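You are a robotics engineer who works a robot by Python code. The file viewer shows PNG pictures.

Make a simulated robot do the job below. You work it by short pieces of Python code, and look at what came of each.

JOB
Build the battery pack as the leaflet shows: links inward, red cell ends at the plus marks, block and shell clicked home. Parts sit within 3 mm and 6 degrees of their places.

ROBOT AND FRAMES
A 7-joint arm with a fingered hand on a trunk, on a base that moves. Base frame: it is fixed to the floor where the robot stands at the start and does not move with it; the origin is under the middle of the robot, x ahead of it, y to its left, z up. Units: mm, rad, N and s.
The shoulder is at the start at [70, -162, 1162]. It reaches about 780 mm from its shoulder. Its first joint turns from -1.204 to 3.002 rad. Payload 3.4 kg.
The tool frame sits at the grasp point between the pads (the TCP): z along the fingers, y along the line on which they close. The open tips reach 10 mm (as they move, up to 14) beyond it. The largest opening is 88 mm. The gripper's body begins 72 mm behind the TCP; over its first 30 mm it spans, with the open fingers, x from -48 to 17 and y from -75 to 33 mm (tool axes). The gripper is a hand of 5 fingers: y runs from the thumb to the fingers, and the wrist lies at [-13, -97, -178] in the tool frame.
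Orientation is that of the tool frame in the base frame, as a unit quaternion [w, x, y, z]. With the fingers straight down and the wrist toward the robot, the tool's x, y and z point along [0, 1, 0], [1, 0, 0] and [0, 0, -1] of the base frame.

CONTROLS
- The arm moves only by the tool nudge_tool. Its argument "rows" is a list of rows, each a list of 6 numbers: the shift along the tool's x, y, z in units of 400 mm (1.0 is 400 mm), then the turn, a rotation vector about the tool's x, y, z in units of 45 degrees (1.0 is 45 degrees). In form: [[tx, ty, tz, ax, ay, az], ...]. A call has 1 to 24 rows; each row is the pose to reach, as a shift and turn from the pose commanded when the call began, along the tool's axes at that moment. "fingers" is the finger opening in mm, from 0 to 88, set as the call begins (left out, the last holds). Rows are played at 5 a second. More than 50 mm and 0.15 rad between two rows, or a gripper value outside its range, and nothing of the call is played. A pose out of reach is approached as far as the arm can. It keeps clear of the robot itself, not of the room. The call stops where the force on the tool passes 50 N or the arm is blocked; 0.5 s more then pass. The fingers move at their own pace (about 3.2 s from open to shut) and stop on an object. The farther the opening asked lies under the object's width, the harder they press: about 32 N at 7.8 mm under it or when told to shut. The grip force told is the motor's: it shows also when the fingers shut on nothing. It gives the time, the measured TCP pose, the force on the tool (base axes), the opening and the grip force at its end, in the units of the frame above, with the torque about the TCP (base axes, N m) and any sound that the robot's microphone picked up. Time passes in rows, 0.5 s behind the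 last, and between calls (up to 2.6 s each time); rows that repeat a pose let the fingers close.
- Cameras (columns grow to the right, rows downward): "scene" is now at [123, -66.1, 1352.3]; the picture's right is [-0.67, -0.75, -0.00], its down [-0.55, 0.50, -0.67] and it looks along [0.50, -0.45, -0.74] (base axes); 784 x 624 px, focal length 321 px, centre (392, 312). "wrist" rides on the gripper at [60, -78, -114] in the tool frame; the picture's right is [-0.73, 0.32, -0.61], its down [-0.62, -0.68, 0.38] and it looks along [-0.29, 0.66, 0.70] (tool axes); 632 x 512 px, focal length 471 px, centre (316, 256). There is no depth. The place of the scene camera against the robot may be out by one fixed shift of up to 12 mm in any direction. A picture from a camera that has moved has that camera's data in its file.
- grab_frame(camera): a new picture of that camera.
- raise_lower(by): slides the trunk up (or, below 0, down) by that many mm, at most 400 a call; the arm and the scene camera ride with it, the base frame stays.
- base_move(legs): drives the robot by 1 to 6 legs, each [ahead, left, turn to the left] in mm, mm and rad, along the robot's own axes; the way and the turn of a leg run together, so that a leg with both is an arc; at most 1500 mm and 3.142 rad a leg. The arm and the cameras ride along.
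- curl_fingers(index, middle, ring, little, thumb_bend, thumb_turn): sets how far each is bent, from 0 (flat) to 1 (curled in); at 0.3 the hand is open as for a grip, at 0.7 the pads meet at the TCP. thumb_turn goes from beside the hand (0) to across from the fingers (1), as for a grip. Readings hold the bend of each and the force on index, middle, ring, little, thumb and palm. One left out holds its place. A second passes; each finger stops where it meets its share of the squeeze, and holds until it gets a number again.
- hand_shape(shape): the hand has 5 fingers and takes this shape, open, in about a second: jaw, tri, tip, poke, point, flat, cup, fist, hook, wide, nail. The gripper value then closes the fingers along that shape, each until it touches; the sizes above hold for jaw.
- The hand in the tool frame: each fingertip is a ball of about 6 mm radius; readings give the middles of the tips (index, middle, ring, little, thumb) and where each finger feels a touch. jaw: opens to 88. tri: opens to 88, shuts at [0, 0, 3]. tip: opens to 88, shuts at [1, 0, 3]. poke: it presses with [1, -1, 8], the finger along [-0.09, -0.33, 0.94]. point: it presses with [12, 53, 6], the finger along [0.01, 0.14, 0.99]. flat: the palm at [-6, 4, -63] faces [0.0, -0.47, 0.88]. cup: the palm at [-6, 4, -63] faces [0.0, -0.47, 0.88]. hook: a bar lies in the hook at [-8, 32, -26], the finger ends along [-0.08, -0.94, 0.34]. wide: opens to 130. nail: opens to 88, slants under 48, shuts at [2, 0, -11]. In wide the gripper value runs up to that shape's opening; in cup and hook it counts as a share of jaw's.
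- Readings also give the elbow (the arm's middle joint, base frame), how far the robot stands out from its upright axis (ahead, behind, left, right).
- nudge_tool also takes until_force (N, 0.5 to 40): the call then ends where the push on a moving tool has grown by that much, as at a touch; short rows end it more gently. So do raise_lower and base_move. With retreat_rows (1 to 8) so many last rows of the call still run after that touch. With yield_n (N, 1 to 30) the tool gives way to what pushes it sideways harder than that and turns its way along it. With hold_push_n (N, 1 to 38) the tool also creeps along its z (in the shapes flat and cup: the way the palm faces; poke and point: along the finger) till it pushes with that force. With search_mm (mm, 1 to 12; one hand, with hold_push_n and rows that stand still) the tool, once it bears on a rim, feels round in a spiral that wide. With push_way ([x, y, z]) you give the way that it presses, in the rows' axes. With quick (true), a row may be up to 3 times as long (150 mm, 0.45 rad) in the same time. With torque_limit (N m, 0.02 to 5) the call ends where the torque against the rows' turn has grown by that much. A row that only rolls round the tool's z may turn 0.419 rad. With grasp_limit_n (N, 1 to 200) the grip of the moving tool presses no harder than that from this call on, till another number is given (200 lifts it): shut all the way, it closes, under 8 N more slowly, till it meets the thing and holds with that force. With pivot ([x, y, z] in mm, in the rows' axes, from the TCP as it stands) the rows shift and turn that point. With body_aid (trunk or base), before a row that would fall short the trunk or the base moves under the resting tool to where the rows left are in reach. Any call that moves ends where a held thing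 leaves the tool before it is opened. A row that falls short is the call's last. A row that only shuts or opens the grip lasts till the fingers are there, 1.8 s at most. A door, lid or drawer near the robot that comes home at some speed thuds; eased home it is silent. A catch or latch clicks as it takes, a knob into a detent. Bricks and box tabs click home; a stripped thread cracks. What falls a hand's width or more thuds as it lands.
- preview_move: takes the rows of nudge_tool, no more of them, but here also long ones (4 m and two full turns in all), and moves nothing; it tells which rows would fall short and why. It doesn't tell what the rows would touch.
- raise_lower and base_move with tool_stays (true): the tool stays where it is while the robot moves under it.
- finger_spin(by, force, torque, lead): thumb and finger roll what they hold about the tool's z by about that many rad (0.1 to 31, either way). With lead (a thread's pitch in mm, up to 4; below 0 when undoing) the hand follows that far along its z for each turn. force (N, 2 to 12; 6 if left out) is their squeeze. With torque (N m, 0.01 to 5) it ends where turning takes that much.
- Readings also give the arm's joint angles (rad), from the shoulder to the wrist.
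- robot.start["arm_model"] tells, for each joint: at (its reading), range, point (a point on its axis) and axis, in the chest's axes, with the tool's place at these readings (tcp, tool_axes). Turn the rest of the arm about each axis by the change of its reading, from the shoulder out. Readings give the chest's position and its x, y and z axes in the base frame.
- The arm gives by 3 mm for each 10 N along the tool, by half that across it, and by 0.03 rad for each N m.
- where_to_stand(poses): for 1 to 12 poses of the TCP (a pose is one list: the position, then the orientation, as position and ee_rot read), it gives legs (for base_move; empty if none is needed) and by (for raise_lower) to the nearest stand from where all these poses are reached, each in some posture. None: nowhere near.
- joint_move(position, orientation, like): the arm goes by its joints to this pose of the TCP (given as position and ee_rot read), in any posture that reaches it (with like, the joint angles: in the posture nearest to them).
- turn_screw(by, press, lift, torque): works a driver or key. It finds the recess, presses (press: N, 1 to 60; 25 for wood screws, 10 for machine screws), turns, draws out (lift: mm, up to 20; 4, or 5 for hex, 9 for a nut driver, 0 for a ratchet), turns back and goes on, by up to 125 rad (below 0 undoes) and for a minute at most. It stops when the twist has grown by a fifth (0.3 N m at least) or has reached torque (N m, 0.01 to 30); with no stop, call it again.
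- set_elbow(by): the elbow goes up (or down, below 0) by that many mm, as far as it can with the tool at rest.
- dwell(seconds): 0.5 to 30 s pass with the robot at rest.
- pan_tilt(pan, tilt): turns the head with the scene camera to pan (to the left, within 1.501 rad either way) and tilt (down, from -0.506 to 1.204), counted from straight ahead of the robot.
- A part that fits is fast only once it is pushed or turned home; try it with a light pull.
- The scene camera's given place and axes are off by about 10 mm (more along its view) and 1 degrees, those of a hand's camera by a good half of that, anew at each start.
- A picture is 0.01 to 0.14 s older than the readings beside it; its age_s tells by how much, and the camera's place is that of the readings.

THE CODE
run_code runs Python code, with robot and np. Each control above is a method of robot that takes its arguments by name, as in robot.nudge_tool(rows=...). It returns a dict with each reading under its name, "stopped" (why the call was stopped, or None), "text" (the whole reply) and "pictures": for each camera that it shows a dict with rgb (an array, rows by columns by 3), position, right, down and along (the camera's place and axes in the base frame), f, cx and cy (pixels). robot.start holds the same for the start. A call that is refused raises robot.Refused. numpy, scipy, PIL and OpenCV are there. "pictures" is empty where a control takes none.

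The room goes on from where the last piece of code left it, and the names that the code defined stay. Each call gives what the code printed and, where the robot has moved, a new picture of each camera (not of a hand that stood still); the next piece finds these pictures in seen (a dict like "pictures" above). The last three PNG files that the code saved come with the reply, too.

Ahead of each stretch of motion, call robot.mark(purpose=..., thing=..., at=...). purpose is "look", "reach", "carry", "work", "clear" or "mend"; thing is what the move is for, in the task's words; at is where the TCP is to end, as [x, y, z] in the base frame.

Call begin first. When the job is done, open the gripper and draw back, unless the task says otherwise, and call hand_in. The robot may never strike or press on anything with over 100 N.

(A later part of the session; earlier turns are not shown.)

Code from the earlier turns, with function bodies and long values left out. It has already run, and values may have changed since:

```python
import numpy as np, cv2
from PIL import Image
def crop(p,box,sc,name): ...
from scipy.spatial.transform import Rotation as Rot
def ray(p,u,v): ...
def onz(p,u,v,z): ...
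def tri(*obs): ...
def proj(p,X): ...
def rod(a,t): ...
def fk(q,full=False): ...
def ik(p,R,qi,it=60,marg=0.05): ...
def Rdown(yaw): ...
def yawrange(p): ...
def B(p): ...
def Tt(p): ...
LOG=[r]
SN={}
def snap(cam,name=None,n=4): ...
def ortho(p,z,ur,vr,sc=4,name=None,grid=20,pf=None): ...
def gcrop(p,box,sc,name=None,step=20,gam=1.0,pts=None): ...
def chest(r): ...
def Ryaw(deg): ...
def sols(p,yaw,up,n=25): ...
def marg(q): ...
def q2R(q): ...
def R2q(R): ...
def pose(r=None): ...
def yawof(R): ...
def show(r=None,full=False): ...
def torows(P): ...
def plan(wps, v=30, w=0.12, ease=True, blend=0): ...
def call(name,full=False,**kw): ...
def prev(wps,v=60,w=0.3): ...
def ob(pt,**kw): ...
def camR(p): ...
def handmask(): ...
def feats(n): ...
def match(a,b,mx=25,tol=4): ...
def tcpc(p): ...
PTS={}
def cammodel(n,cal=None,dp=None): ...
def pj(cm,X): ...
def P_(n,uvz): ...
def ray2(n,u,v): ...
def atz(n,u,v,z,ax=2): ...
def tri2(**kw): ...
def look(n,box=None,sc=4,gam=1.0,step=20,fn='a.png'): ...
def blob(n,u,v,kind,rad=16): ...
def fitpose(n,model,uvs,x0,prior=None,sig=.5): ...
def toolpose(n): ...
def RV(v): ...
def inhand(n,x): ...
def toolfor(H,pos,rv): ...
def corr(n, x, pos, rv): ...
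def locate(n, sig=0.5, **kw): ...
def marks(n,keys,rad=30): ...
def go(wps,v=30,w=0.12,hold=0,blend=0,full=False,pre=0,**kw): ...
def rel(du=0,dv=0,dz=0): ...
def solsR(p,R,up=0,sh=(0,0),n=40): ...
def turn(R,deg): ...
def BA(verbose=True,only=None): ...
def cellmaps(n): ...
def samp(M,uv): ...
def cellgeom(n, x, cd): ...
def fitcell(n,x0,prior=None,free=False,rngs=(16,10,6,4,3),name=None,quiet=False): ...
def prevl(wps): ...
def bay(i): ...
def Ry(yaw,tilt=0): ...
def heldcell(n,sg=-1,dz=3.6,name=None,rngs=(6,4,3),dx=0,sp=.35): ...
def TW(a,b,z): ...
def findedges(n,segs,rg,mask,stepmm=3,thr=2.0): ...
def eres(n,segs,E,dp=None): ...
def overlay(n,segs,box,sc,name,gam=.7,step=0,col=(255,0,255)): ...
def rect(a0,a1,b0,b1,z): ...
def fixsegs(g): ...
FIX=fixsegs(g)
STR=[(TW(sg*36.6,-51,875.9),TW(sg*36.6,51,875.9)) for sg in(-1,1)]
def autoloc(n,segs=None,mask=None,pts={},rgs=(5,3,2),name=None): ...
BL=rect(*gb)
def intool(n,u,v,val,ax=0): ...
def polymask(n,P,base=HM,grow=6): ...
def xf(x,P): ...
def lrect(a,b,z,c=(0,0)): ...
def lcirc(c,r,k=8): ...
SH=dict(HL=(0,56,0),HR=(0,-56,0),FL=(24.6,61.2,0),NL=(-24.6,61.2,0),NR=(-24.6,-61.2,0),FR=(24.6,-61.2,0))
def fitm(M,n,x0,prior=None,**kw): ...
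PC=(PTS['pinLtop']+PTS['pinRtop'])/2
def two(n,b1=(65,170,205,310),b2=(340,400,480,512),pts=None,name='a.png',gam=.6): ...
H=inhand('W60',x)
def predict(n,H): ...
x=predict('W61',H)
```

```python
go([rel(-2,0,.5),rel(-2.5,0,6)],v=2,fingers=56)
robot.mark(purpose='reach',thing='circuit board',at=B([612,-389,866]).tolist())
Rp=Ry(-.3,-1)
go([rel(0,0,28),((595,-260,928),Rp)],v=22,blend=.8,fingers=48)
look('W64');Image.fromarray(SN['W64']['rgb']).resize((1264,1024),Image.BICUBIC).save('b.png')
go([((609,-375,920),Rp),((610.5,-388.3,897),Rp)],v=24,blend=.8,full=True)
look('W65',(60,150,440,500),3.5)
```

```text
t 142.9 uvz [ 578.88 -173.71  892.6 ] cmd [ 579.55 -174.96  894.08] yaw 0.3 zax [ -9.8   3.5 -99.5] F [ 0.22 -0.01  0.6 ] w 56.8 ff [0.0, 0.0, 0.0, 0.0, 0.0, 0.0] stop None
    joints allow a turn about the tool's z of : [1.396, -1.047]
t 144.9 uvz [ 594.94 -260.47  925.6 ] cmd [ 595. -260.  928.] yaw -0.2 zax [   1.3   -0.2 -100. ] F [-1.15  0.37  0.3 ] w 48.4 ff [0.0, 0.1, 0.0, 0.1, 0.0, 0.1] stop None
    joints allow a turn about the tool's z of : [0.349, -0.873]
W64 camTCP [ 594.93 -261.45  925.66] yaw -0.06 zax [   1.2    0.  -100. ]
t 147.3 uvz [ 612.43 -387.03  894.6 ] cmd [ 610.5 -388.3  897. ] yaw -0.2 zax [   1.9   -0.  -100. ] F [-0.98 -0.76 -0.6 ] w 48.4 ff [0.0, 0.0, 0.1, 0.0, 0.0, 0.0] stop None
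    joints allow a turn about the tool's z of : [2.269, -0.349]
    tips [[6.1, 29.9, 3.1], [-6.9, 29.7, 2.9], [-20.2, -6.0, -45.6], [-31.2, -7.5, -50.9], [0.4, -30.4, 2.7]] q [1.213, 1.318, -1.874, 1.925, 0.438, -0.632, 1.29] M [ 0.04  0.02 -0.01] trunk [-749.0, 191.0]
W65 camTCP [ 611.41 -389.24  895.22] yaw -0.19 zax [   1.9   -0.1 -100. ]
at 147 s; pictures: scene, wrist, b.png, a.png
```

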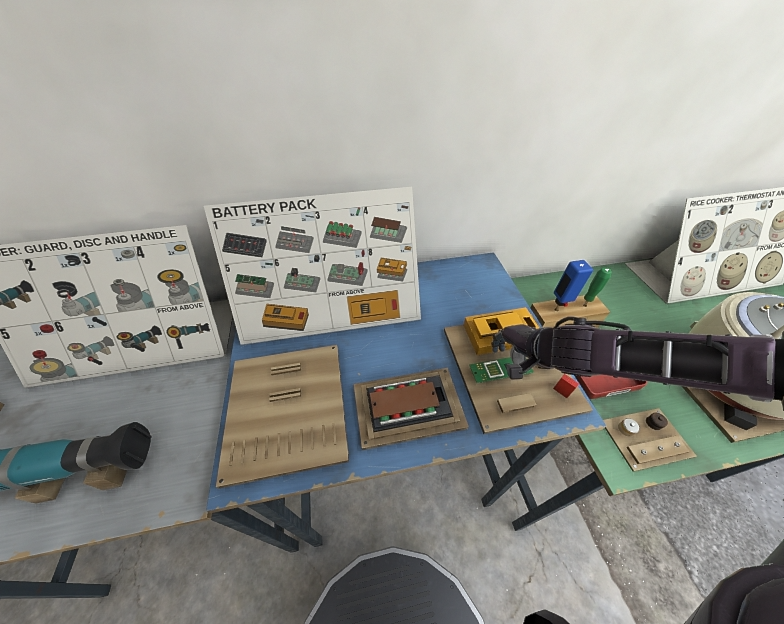

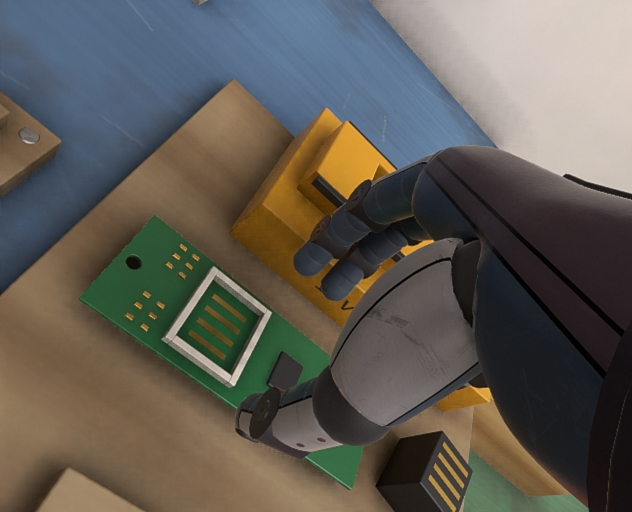

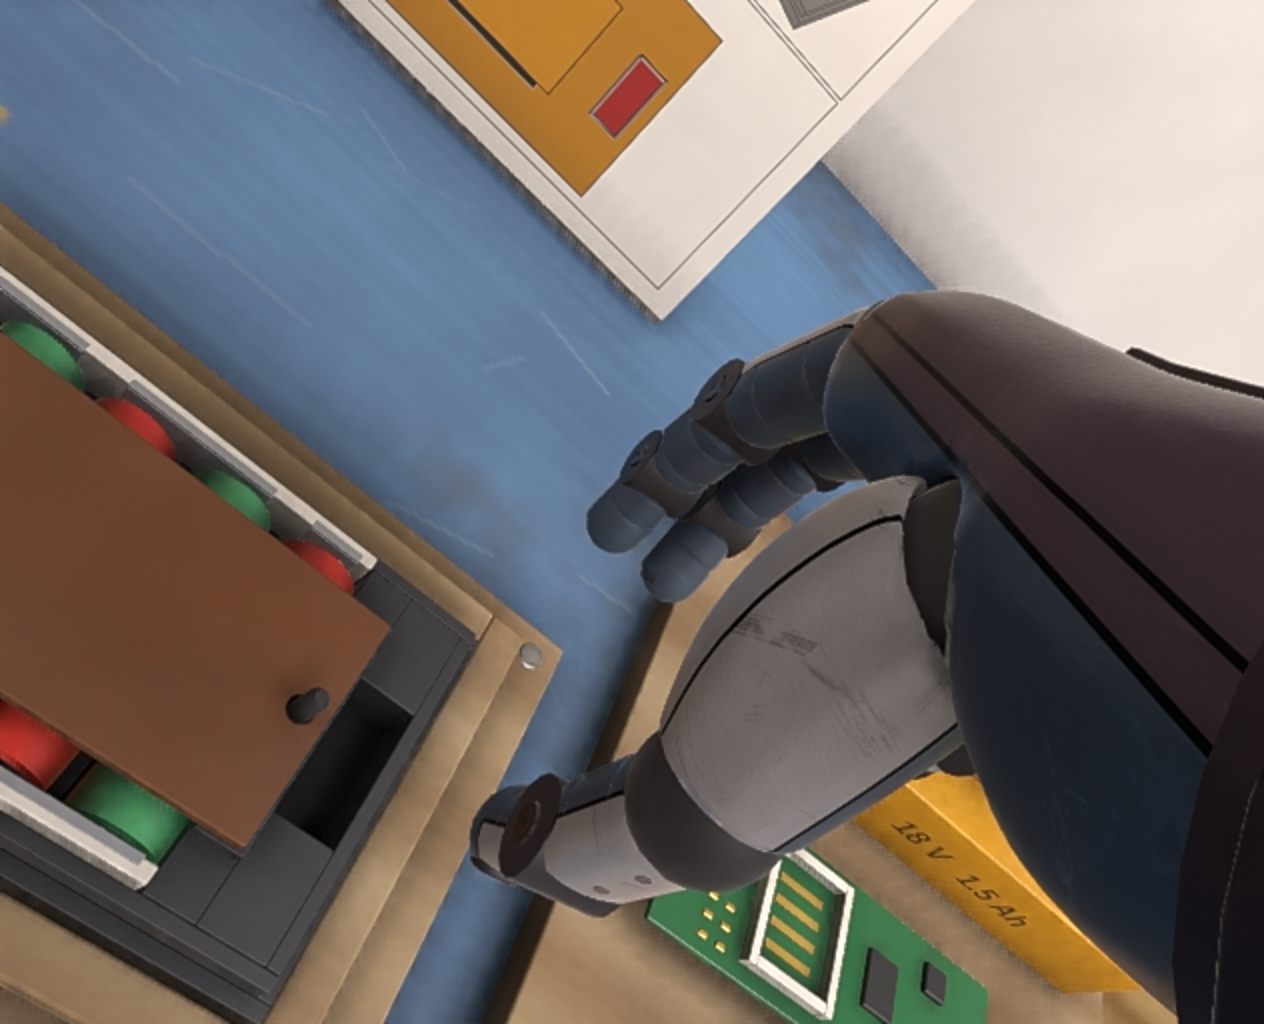

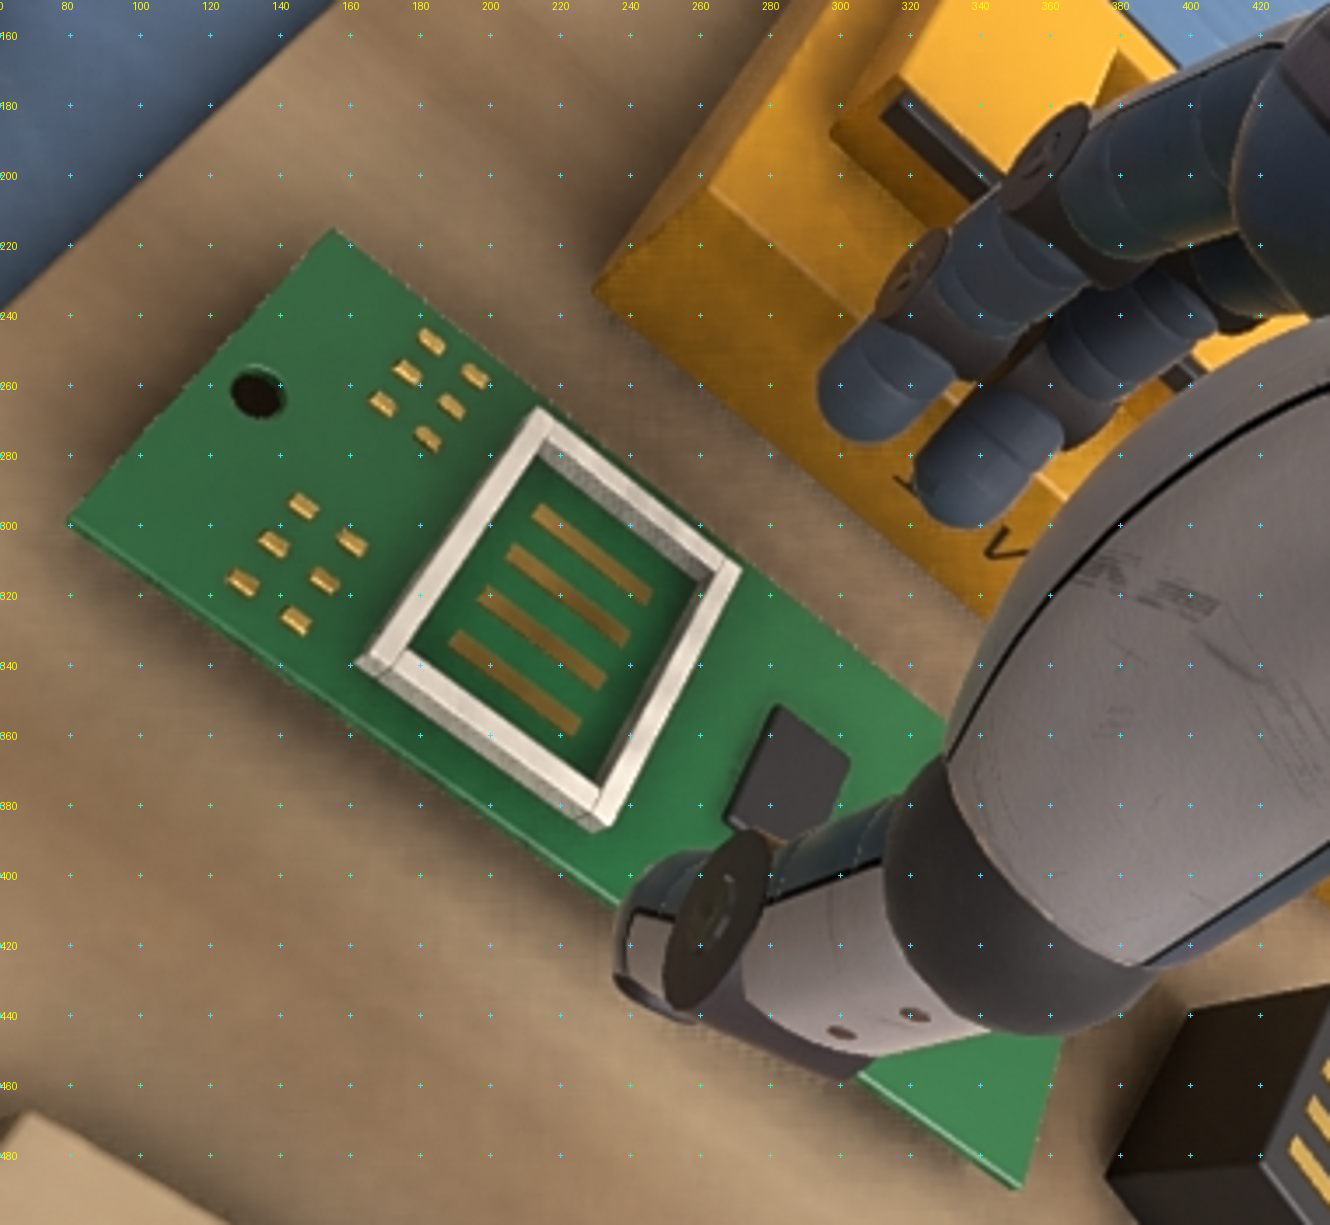

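```python
locate('W65',pcbHL=(133.7,262),pcbFL=(155.3,215),pcbNL=(79.7,298.3),pcbNR=(352.7,488.3),sockFL=(213.7,266),sockFR=(272,312.5),sockNR=(235,385.7),shellNLb=(229.3,233),shellNLt=(262.3,203.3))
p,R=toolpose('W65')
d=np.array([611.6,-389,866.2])-p;print(d)
go([rel(d[0],d[1],-15),rel(*d)],v=8,until_force=2.5,full=True)
look('W66',(60,120,440,500),3.5)
```

```text
locate W65 [ 1.07  0.78 -1.31] [ 0.07 -0.03  0.01] res [ 0.1  0.2 -0.2  0.2 -0.   0.1 -0.3  0.   0.3  0.   0.2  0.  -0.2 -0.4 -0.5 -0.3  0.4  0.1] TCP [ 612.48 -388.46  893.92]
[ -0.88  -0.54 -27.72]
t 149.1 uvz [ 608.66 -387.16  868.8 ] cmd [ 609.62 -388.84  869.28] yaw -0.2 zax [   1.9   -0.  -100. ] F [-0.67  0.03 -0.3 ] w 48.4 ff [0.0, 0.0, 0.1, 0.0, 0.1, 0.0] stop None
    joints allow a turn about the tool's z of : [2.269, -0.524]
    tips [[6.1, 29.9, 3.1], [-6.9, 29.7, 2.9], [-20.2, -6.0, -45.6], [-31.2, -7.5, -50.9], [0.4, -30.4, 2.7]] q [1.183, 1.271, -1.929, 1.861, 0.321, -0.586, 1.412] M [-0.02  0.    0.01] trunk [-749.0, 191.0]
W66 camTCP [ 610.01 -389.68  867.24] yaw -0.19 zax [   2.    0. -100.]
at 149 s; pictures: scene, wrist, a.png
```

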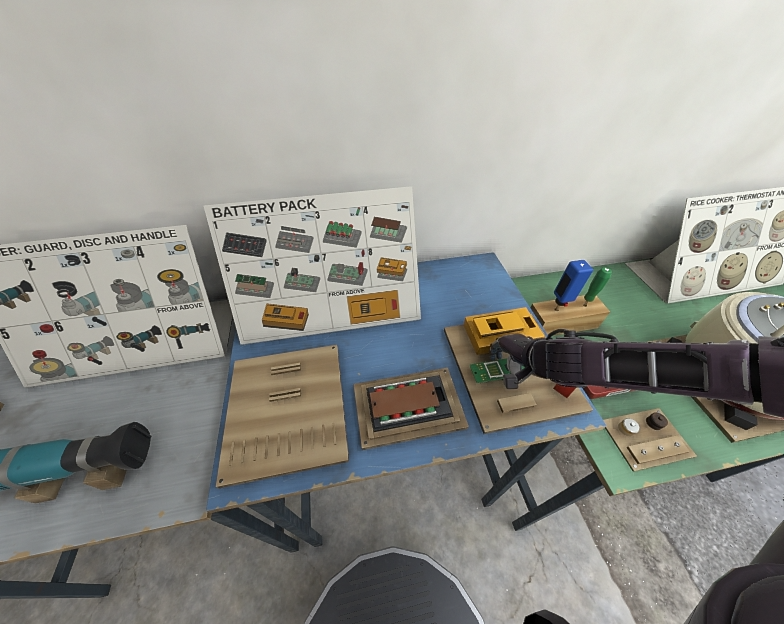

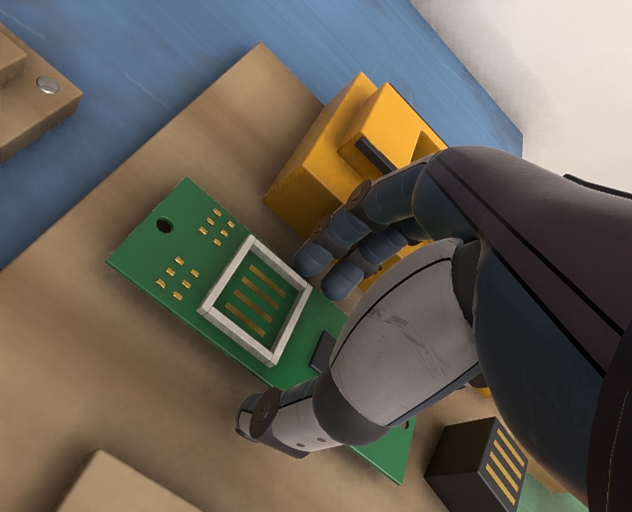

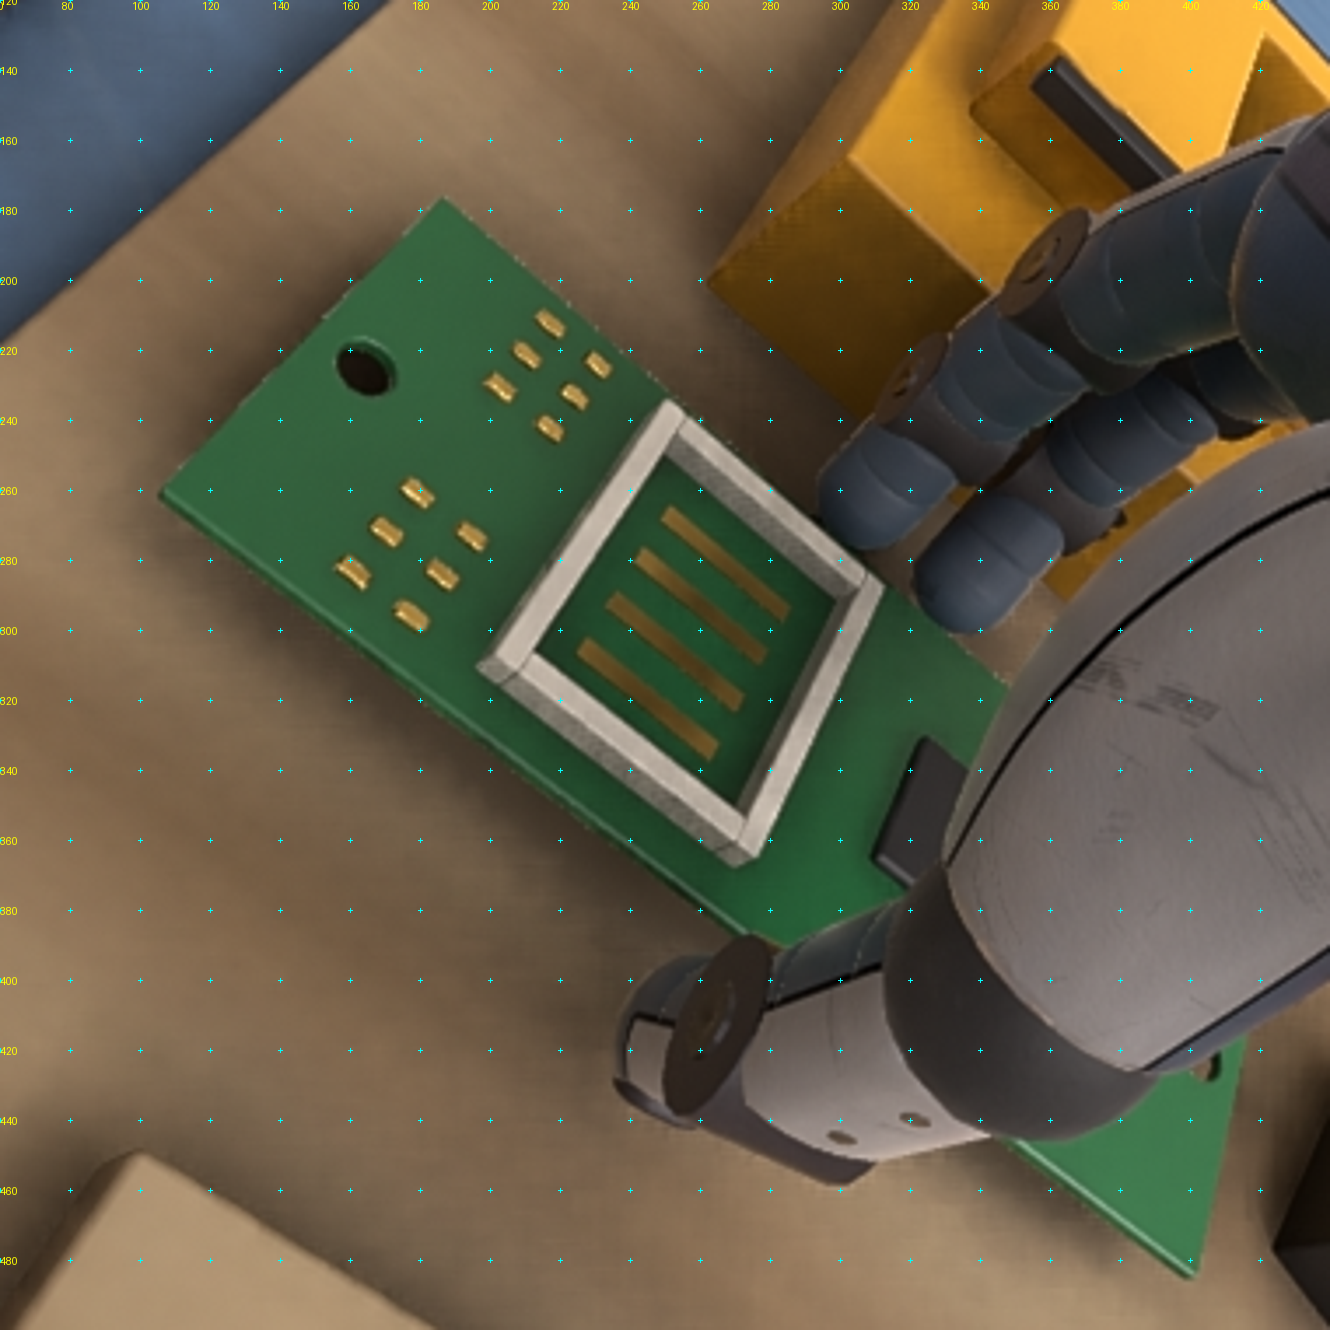

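```python
locate('W66',pcbHL=(164.3,224.7), pcbFL=(186.7,176), pcbNL=(106,260.5), pcbNR=(402.5,483.5), sockFL=(250.7,233.7), sockFR=(313,287.7), sockNR=(277,364), shellNLb=(262,200.7), shellNLt=(302,164.3))
gcrop(SN['W66'],(0,0,632,512),2,'a.png',50,0.7)
```

```text
locate W66 [ 2.27  0.55 -0.77] [-0.12  0.1   0.42] res [-0.  -0.1 -0.7 -0.4 -0.2  0.4  0.1 -0.9 -0.  -0.5  0.3 -0.9  0.   0.2 -0.3  1.2  0.9  1.9] TCP [ 612.28 -389.13  866.47]
at 149 s; pictures: a.png
```

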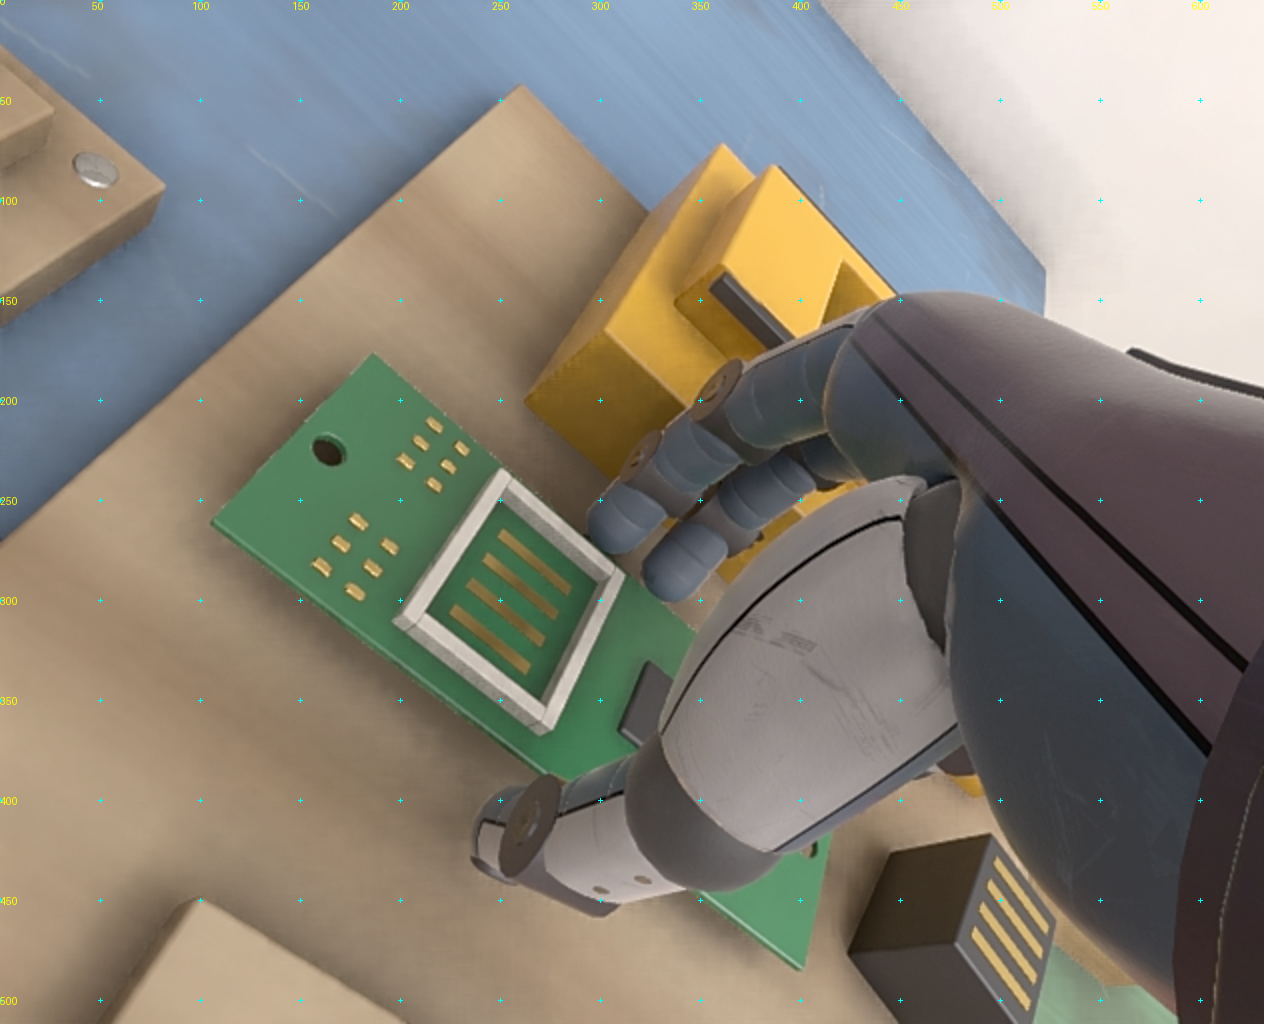

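```python
robot.mark(purpose='reach',thing='green circuit board',at=B([613.5,-389,866.1]).tolist())
r=go([rel(1.2,0,-0.4)],hold=7,fingers=0,grasp_limit_n=5,full=True)
look('W67',(65,140,465,512),3,0.7)
```

```text
t 151.4 uvz [ 609.32 -387.41  868.7 ] cmd [ 610.82 -388.84  868.88] yaw -0.2 zax [   2.2    0.  -100. ] F [-0.37 -0.16  1.9 ] w 39.2 ff [2.6, 2.9, 0.0, 0.0, 5.1, 0.0] stop None
    mean force : [0.11, -0.22, 1.17]
    touch : [[7.8, 20.6, 3.7], [-7.5, 21.2, 3.5], None, None, [-0.2, -23.3, 4.2]]
    joints allow a turn about the tool's z of : [2.443, -0.524]
    tips [[8.0, 24.7, 3.0], [-7.0, 24.8, 3.5], [-21.0, -3.5, -54.2], [-30.7, -5.1, -57.9], [-0.1, -26.5, 2.9]] q [1.183, 1.269, -1.927, 1.857, 0.321, -0.583, 1.41] M [-0.01 -0.02  0.05] trunk [-749.0, 191.0]
W67 camTCP [ 610.69 -389.96  867.21] yaw -0.17 zax [   2.   -0. -100.]
at 151 s; pictures: scene, wrist, a.png
```

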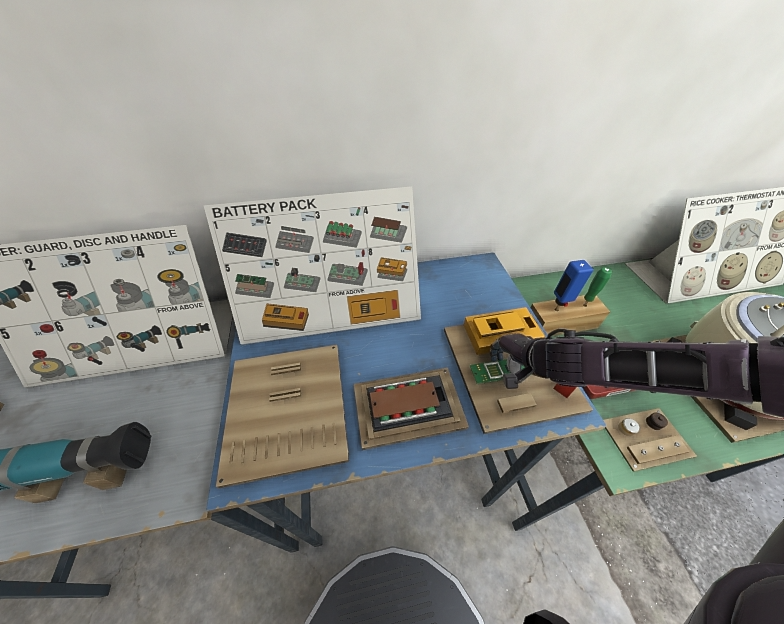

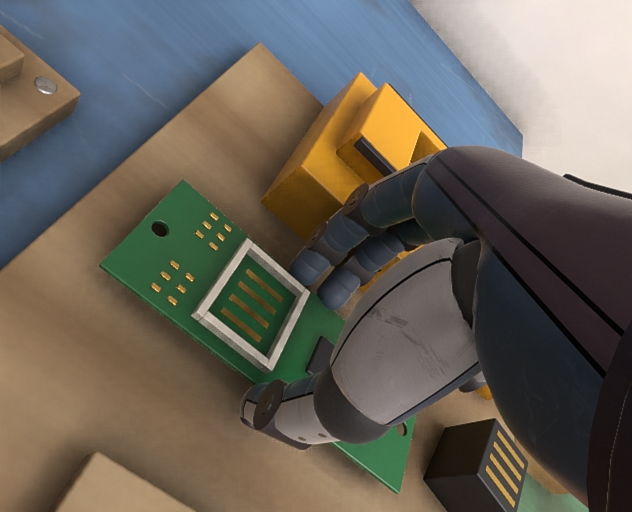

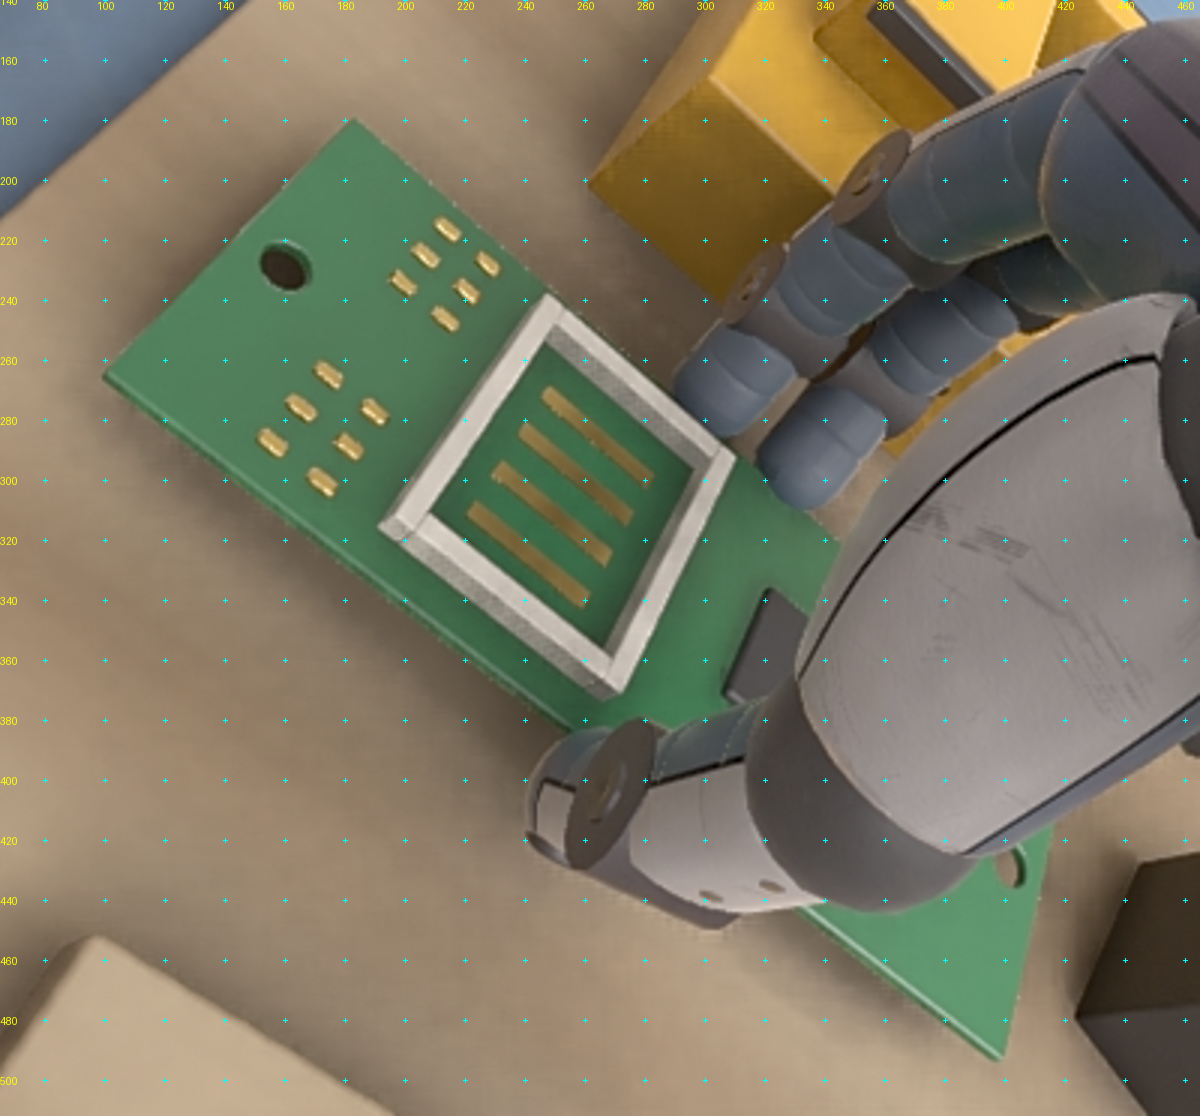

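```python
robot.mark(purpose='carry',thing='green circuit board',at=B([580,-175.7,883]).tolist())
r=go([rel(0,0,3),rel(0,0,30)],v=7,full=True)
look('W68',(65,140,465,512),3,0.7)
```

```text
t 152.5 uvz [ 609.86 -388.38  885.  ] cmd [ 610.82 -388.84  886.58] yaw -0.2 zax [   1.9   -0.  -100. ] F [-0.1  -0.26  0.  ] w 21.3 ff [0.1, 0.1, 0.0, 0.0, 0.1, 0.0] stop stopped in row 4: the held thing left the tool; the commanded pose is now the measured one
    joints allow a turn about the tool's z of : [2.269, -0.349]
    stopped in row 4 : the held thing left the tool; the commanded pose is now the measured one
    tips [[7.0, 16.8, 3.9], [-6.8, 17.0, 3.1], [-20.8, -5.9, -49.2], [-29.5, -7.6, -54.3], [0.1, -17.3, 2.1]] q [1.23, 1.304, -1.927, 1.906, 0.391, -0.609, 1.344] M [0. 0. 0.] trunk [-749.0, 191.0]
W68 camTCP [ 611.31 -389.41  885.46] yaw -0.11 zax [   2.   -0. -100.]
at 153 s; pictures: scene, wrist, a.png
```

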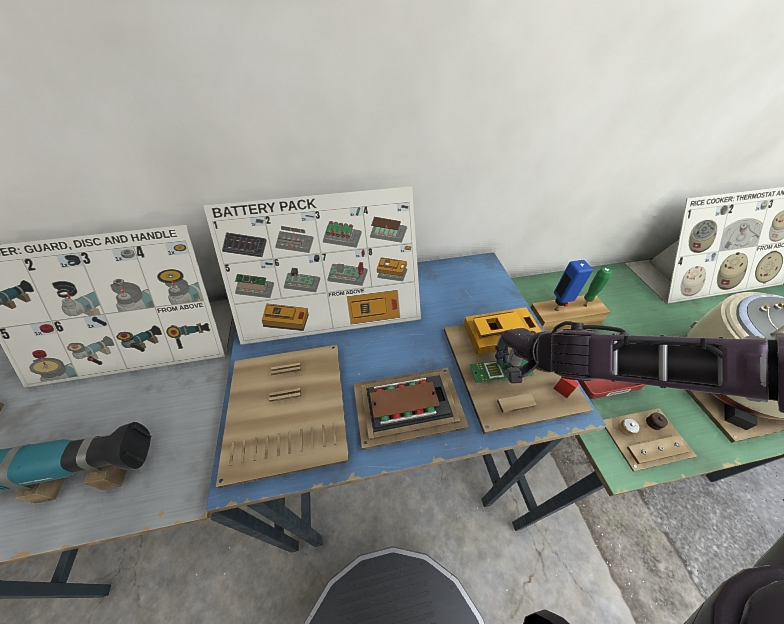

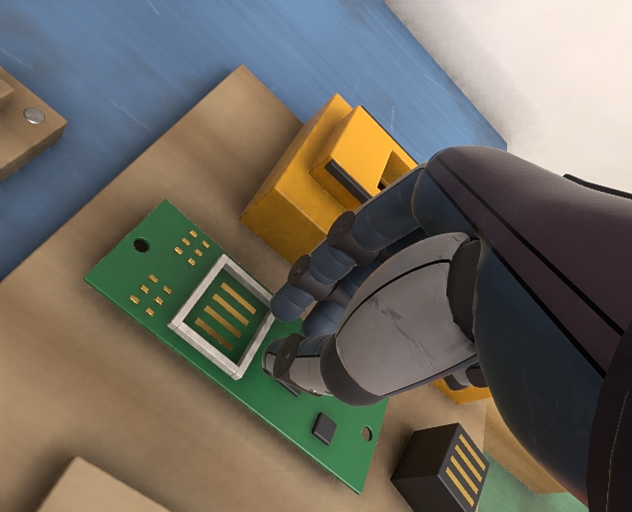

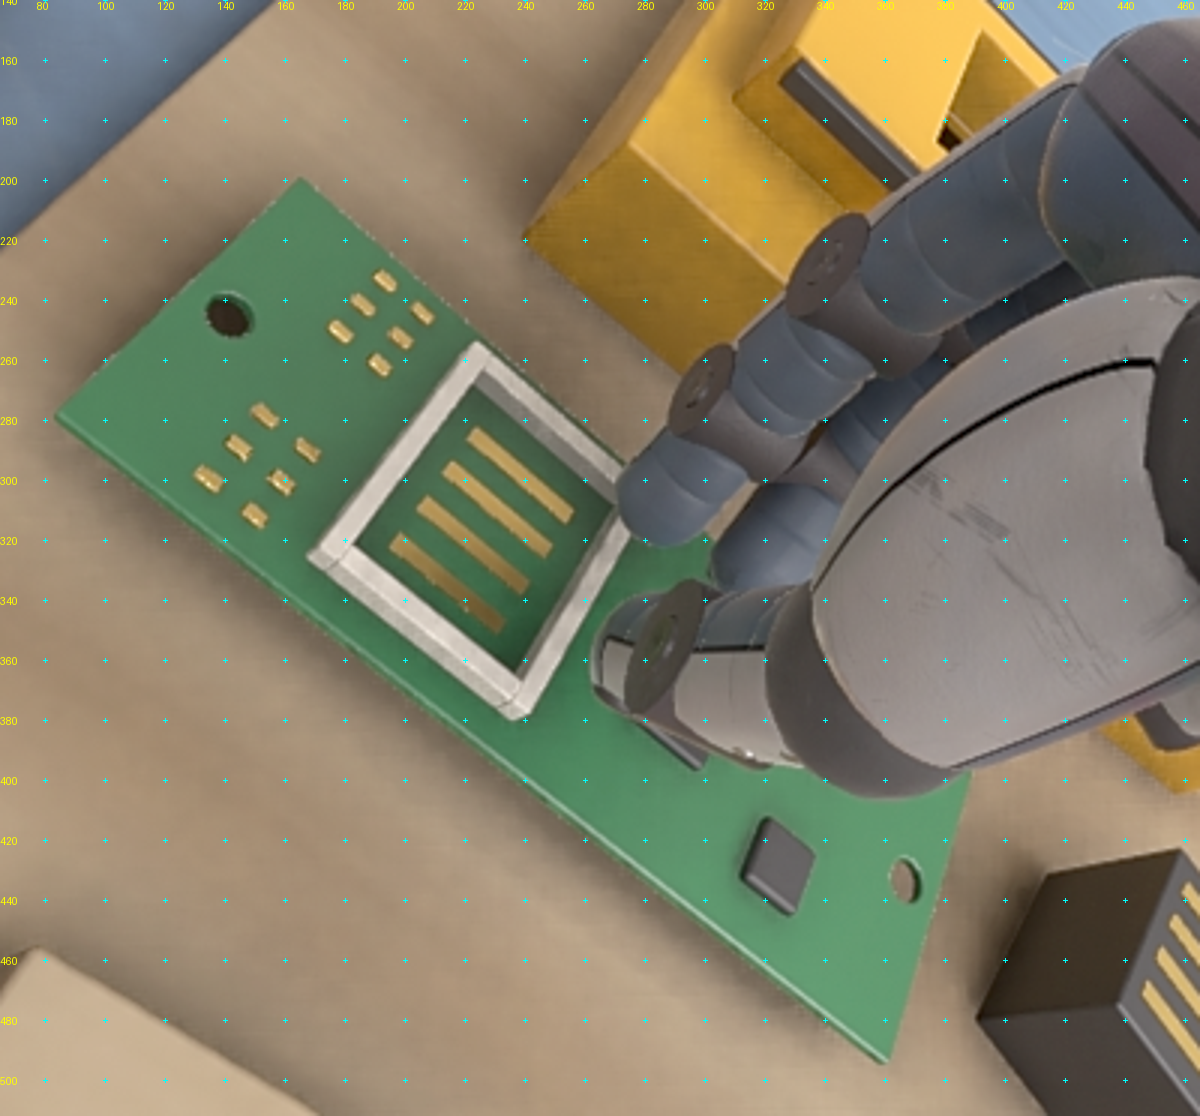

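```python
for i,r in enumerate(LOG):
    if i>=len(LOG)-22:
        print(i, round(r.get('time',r.get('t',0)),1) if True else '', 'cmd',Tt(r['cmd'][0]).round(1), {k:r[k] for k in r if k in('opening','gripper','touch','fingertips','tips')})
print(LOG[-1].keys())
```

```text
58 0 cmd [570.1 129.9 868. ] {'fingertips': [[8.0, 11.1, 2.6], [-7.6, 10.8, 3.5], [-20.6, -6.0, -52.0], [-29.1, -5.6, -56.9], [-0.6, -12.3, 1.5]], 'touch': [[7.4, 8.7, 4.2], [-6.7, 8.1, 4.0], None, None, [-0.1, -9.8, 2.6]]}
59 0 cmd [570.1 129.9 898. ] {'fingertips': [[8.0, 11.1, 2.6], [-7.6, 10.8, 3.5], [-21.2, -4.0, -54.2], [-31.1, -5.1, -57.9], [-0.4, -14.1, 2.2]], 'touch': [[8.4, 7.8, 4.2], [-7.3, 8.3, 4.5], None, None, [-0.4, -9.8, 2.9]]}
60 0 cmd [ 598.3 -132.1  900. ] {'fingertips': [[8.0, 11.1, 2.6], [-7.6, 10.8, 3.5], [-22.3, -3.9, -54.8], [-31.1, -5.1, -57.9], [1.7, -14.2, 1.7]], 'touch': [[7.5, 7.1, 3.6], [-7.0, 7.3, 4.1], None, None, [1.5, -9.9, 2.3]]}
61 0 cmd [ 598.6 -132.1  884.6] {'fingertips': [[8.0, 11.1, 2.6], [-6.3, 10.6, 3.3], [-22.3, -3.9, -54.8], [-31.1, -5.1, -57.9], [1.7, -14.2, 1.7]], 'touch': [[7.8, 7.5, 4.1], [-6.4, 7.1, 4.2], None, None, [1.0, -10.1, 3.4]]}
62 0 cmd [ 599.2 -132.7  885.6] {'fingertips': [[8.0, 13.7, 2.8], [-5.6, 13.2, 3.4], [-22.3, -3.9, -54.8], [-31.1, -5.1, -57.9], [0.8, -16.3, 1.2]]}
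63 0 cmd [ 590. -150.  950.] {'fingertips': [[6.4, 34.1, 3.3], [-8.4, 34.6, 3.4], [-20.9, -6.3, -46.4], [-30.6, -6.9, -51.6], [0.3, -36.4, 1.8]]}
64 0 cmd [ 548. -405.  960.] {'fingertips': [[6.4, 34.1, 3.3], [-8.4, 34.6, 3.4], [-20.9, -6.3, -46.4], [-30.6, -6.9, -51.6], [0.3, -36.4, 1.8]]}
65 0 cmd [ 545. -394.  900.] {'fingertips': [[6.4, 34.1, 3.3], [-8.4, 34.6, 3.4], [-20.9, -6.3, -46.4], [-30.6, -6.9, -51.6], [0.3, -36.4, 1.8]]}
66 0 cmd [ 545.4 -392.6  867.6] {'fingertips': [[6.4, 34.1, 3.3], [-8.4, 34.6, 3.4], [-20.9, -6.3, -46.4], [-30.6, -6.9, -51.6], [0.3, -36.4, 1.8]]}
67 0 cmd [ 546.2 -392.6  868. ] {'fingertips': [[6.0, 29.2, 3.4], [-7.5, 28.3, 3.6], [-21.1, -4.8, -55.1], [-31.2, -6.2, -58.8], [0.9, -30.3, 3.4]], 'touch': [[6.7, 24.1, 4.5], [-7.6, 23.4, 3.1], None, None, [0.0, -26.0, 3.9]]}
68 0 cmd [ 546.2 -392.6  893. ] {'fingertips': [[7.3, 24.7, 2.8], [-7.0, 24.8, 2.6], [-20.9, -4.1, -54.2], [-31.2, -4.5, -59.0], [-0.6, -26.1, 2.5]], 'touch': [[6.7, 22.1, 3.2], [-6.9, 21.4, 2.8], None, None, [-4.5, -29.0, 9.2]]}
69 0 cmd [ 581.  -176.5  903. ] {'fingertips': [[7.3, 24.7, 2.8], [-8.3, 24.6, 2.7], [-20.9, -4.1, -54.2], [-31.2, -4.5, -59.0], [-0.6, -26.1, 2.5]], 'touch': [[6.7, 21.4, 3.0], [-8.2, 21.4, 2.5], None, None, [-3.6, -28.4, 9.0]]}
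70 0 cmd [ 584.4 -175.2  895.1] {'fingertips': [[7.3, 24.7, 2.8], [-8.3, 24.6, 2.7], [-20.9, -4.1, -54.2], [-31.2, -4.5, -59.0], [-0.6, -26.1, 2.5]], 'touch': [[6.8, 22.5, 2.9], [-8.2, 20.5, 3.5], None, None, [-3.8, -27.8, 9.4]]}
71 0 cmd [ 584.2 -174.7  887.8] {'fingertips': [[8.0, 26.3, 2.4], [-8.3, 24.6, 2.7], [-20.9, -4.1, -54.2], [-31.2, -4.5, -59.0], [-0.2, -25.9, 1.9]], 'touch': [[8.0, 22.6, 3.9], [-7.4, 22.5, 3.6], None, None, [-4.7, -29.1, 8.8]]}
72 0 cmd [ 584.  -175.   887.1] {'fingertips': [[7.4, 24.1, 2.6], [-8.3, 24.6, 2.7], [-20.9, -4.1, -54.2], [-31.2, -4.5, -59.0], [0.5, -26.0, 3.6]], 'touch': [[7.2, 21.2, 4.1], [-7.1, 21.8, 5.4], None, None, [-4.2, -27.3, 8.8]]}
73 0 cmd [ 582.  -175.   888.1] {'fingertips': [[7.0, 36.3, 4.2], [-7.1, 35.3, 2.8], [-21.2, -6.1, -46.8], [-31.0, -7.0, -52.2], [-0.3, -36.5, 3.2]], 'touch': [None, [-11.2, 37.2, 9.2], None, None, None]}
74 0 cmd [ 579.5 -175.   894.1] {'fingertips': [[7.6, 34.0, 4.7], [-6.6, 34.1, 2.9], [-20.2, -6.0, -45.6], [-31.0, -7.0, -52.2], [0.2, -33.8, 2.9]]}
75 0 cmd [ 595. -260.  928.] {'fingertips': [[6.1, 29.9, 3.1], [-6.9, 29.7, 2.9], [-20.2, -6.0, -45.6], [-31.2, -7.5, -50.9], [0.4, -30.4, 2.7]]}
76 0 cmd [ 610.5 -388.3  897. ] {'fingertips': [[6.1, 29.9, 3.1], [-6.9, 29.7, 2.9], [-20.2, -6.0, -45.6], [-31.2, -7.5, -50.9], [0.4, -30.4, 2.7]]}
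77 0 cmd [ 609.6 -388.8  869.3] {'fingertips': [[6.1, 29.9, 3.1], [-6.9, 29.7, 2.9], [-20.2, -6.0, -45.6], [-31.2, -7.5, -50.9], [0.4, -30.4, 2.7]]}
78 0 cmd [ 610.8 -388.8  868.9] {'fingertips': [[8.0, 24.7, 3.0], [-7.0, 24.8, 3.5], [-21.0, -3.5, -54.2], [-30.7, -5.1, -57.9], [-0.1, -26.5, 2.9]], 'touch': [[7.8, 20.6, 3.7], [-7.5, 21.2, 3.5], None, None, [-0.2, -23.3, 4.2]]}
79 0 cmd [ 610.8 -388.8  886.6] {'fingertips': [[7.0, 16.8, 3.9], [-6.8, 17.0, 3.1], [-20.8, -5.9, -49.2], [-29.5, -7.6, -54.3], [0.1, -17.3, 2.1]]}
dict_keys(['stopped', 'text', 'clock', 'position', 'ee_rot', 'ft_force', 'moment', 'grip_width', 'finger_force', 'shape', 'bend', 'finger forces', 'fingertips', 'joint angles', 'elbow', "joints allow a turn about the tool's z of", 'trunk travel left (down, up)', 'robot x, y, heading', 'stands out', 'chest position', 'chest axes', 'head pan, tilt', 'stopped in row 4', 'cmd'])
at 153 s; pictures: none, as the robot has not moved
```

```python
gcrop(SN['W68'],(10,80,310,330),4,'a.png',20,0.7)
gcrop(SN['W68'],(200,330,500,512),4,'b.png',20,0.7)
gcrop(SN['W67'],(10,60,330,330),4,'c.png',20,0.7)
```

```text
at 153 s; pictures: a.png, b.png, c.png
```

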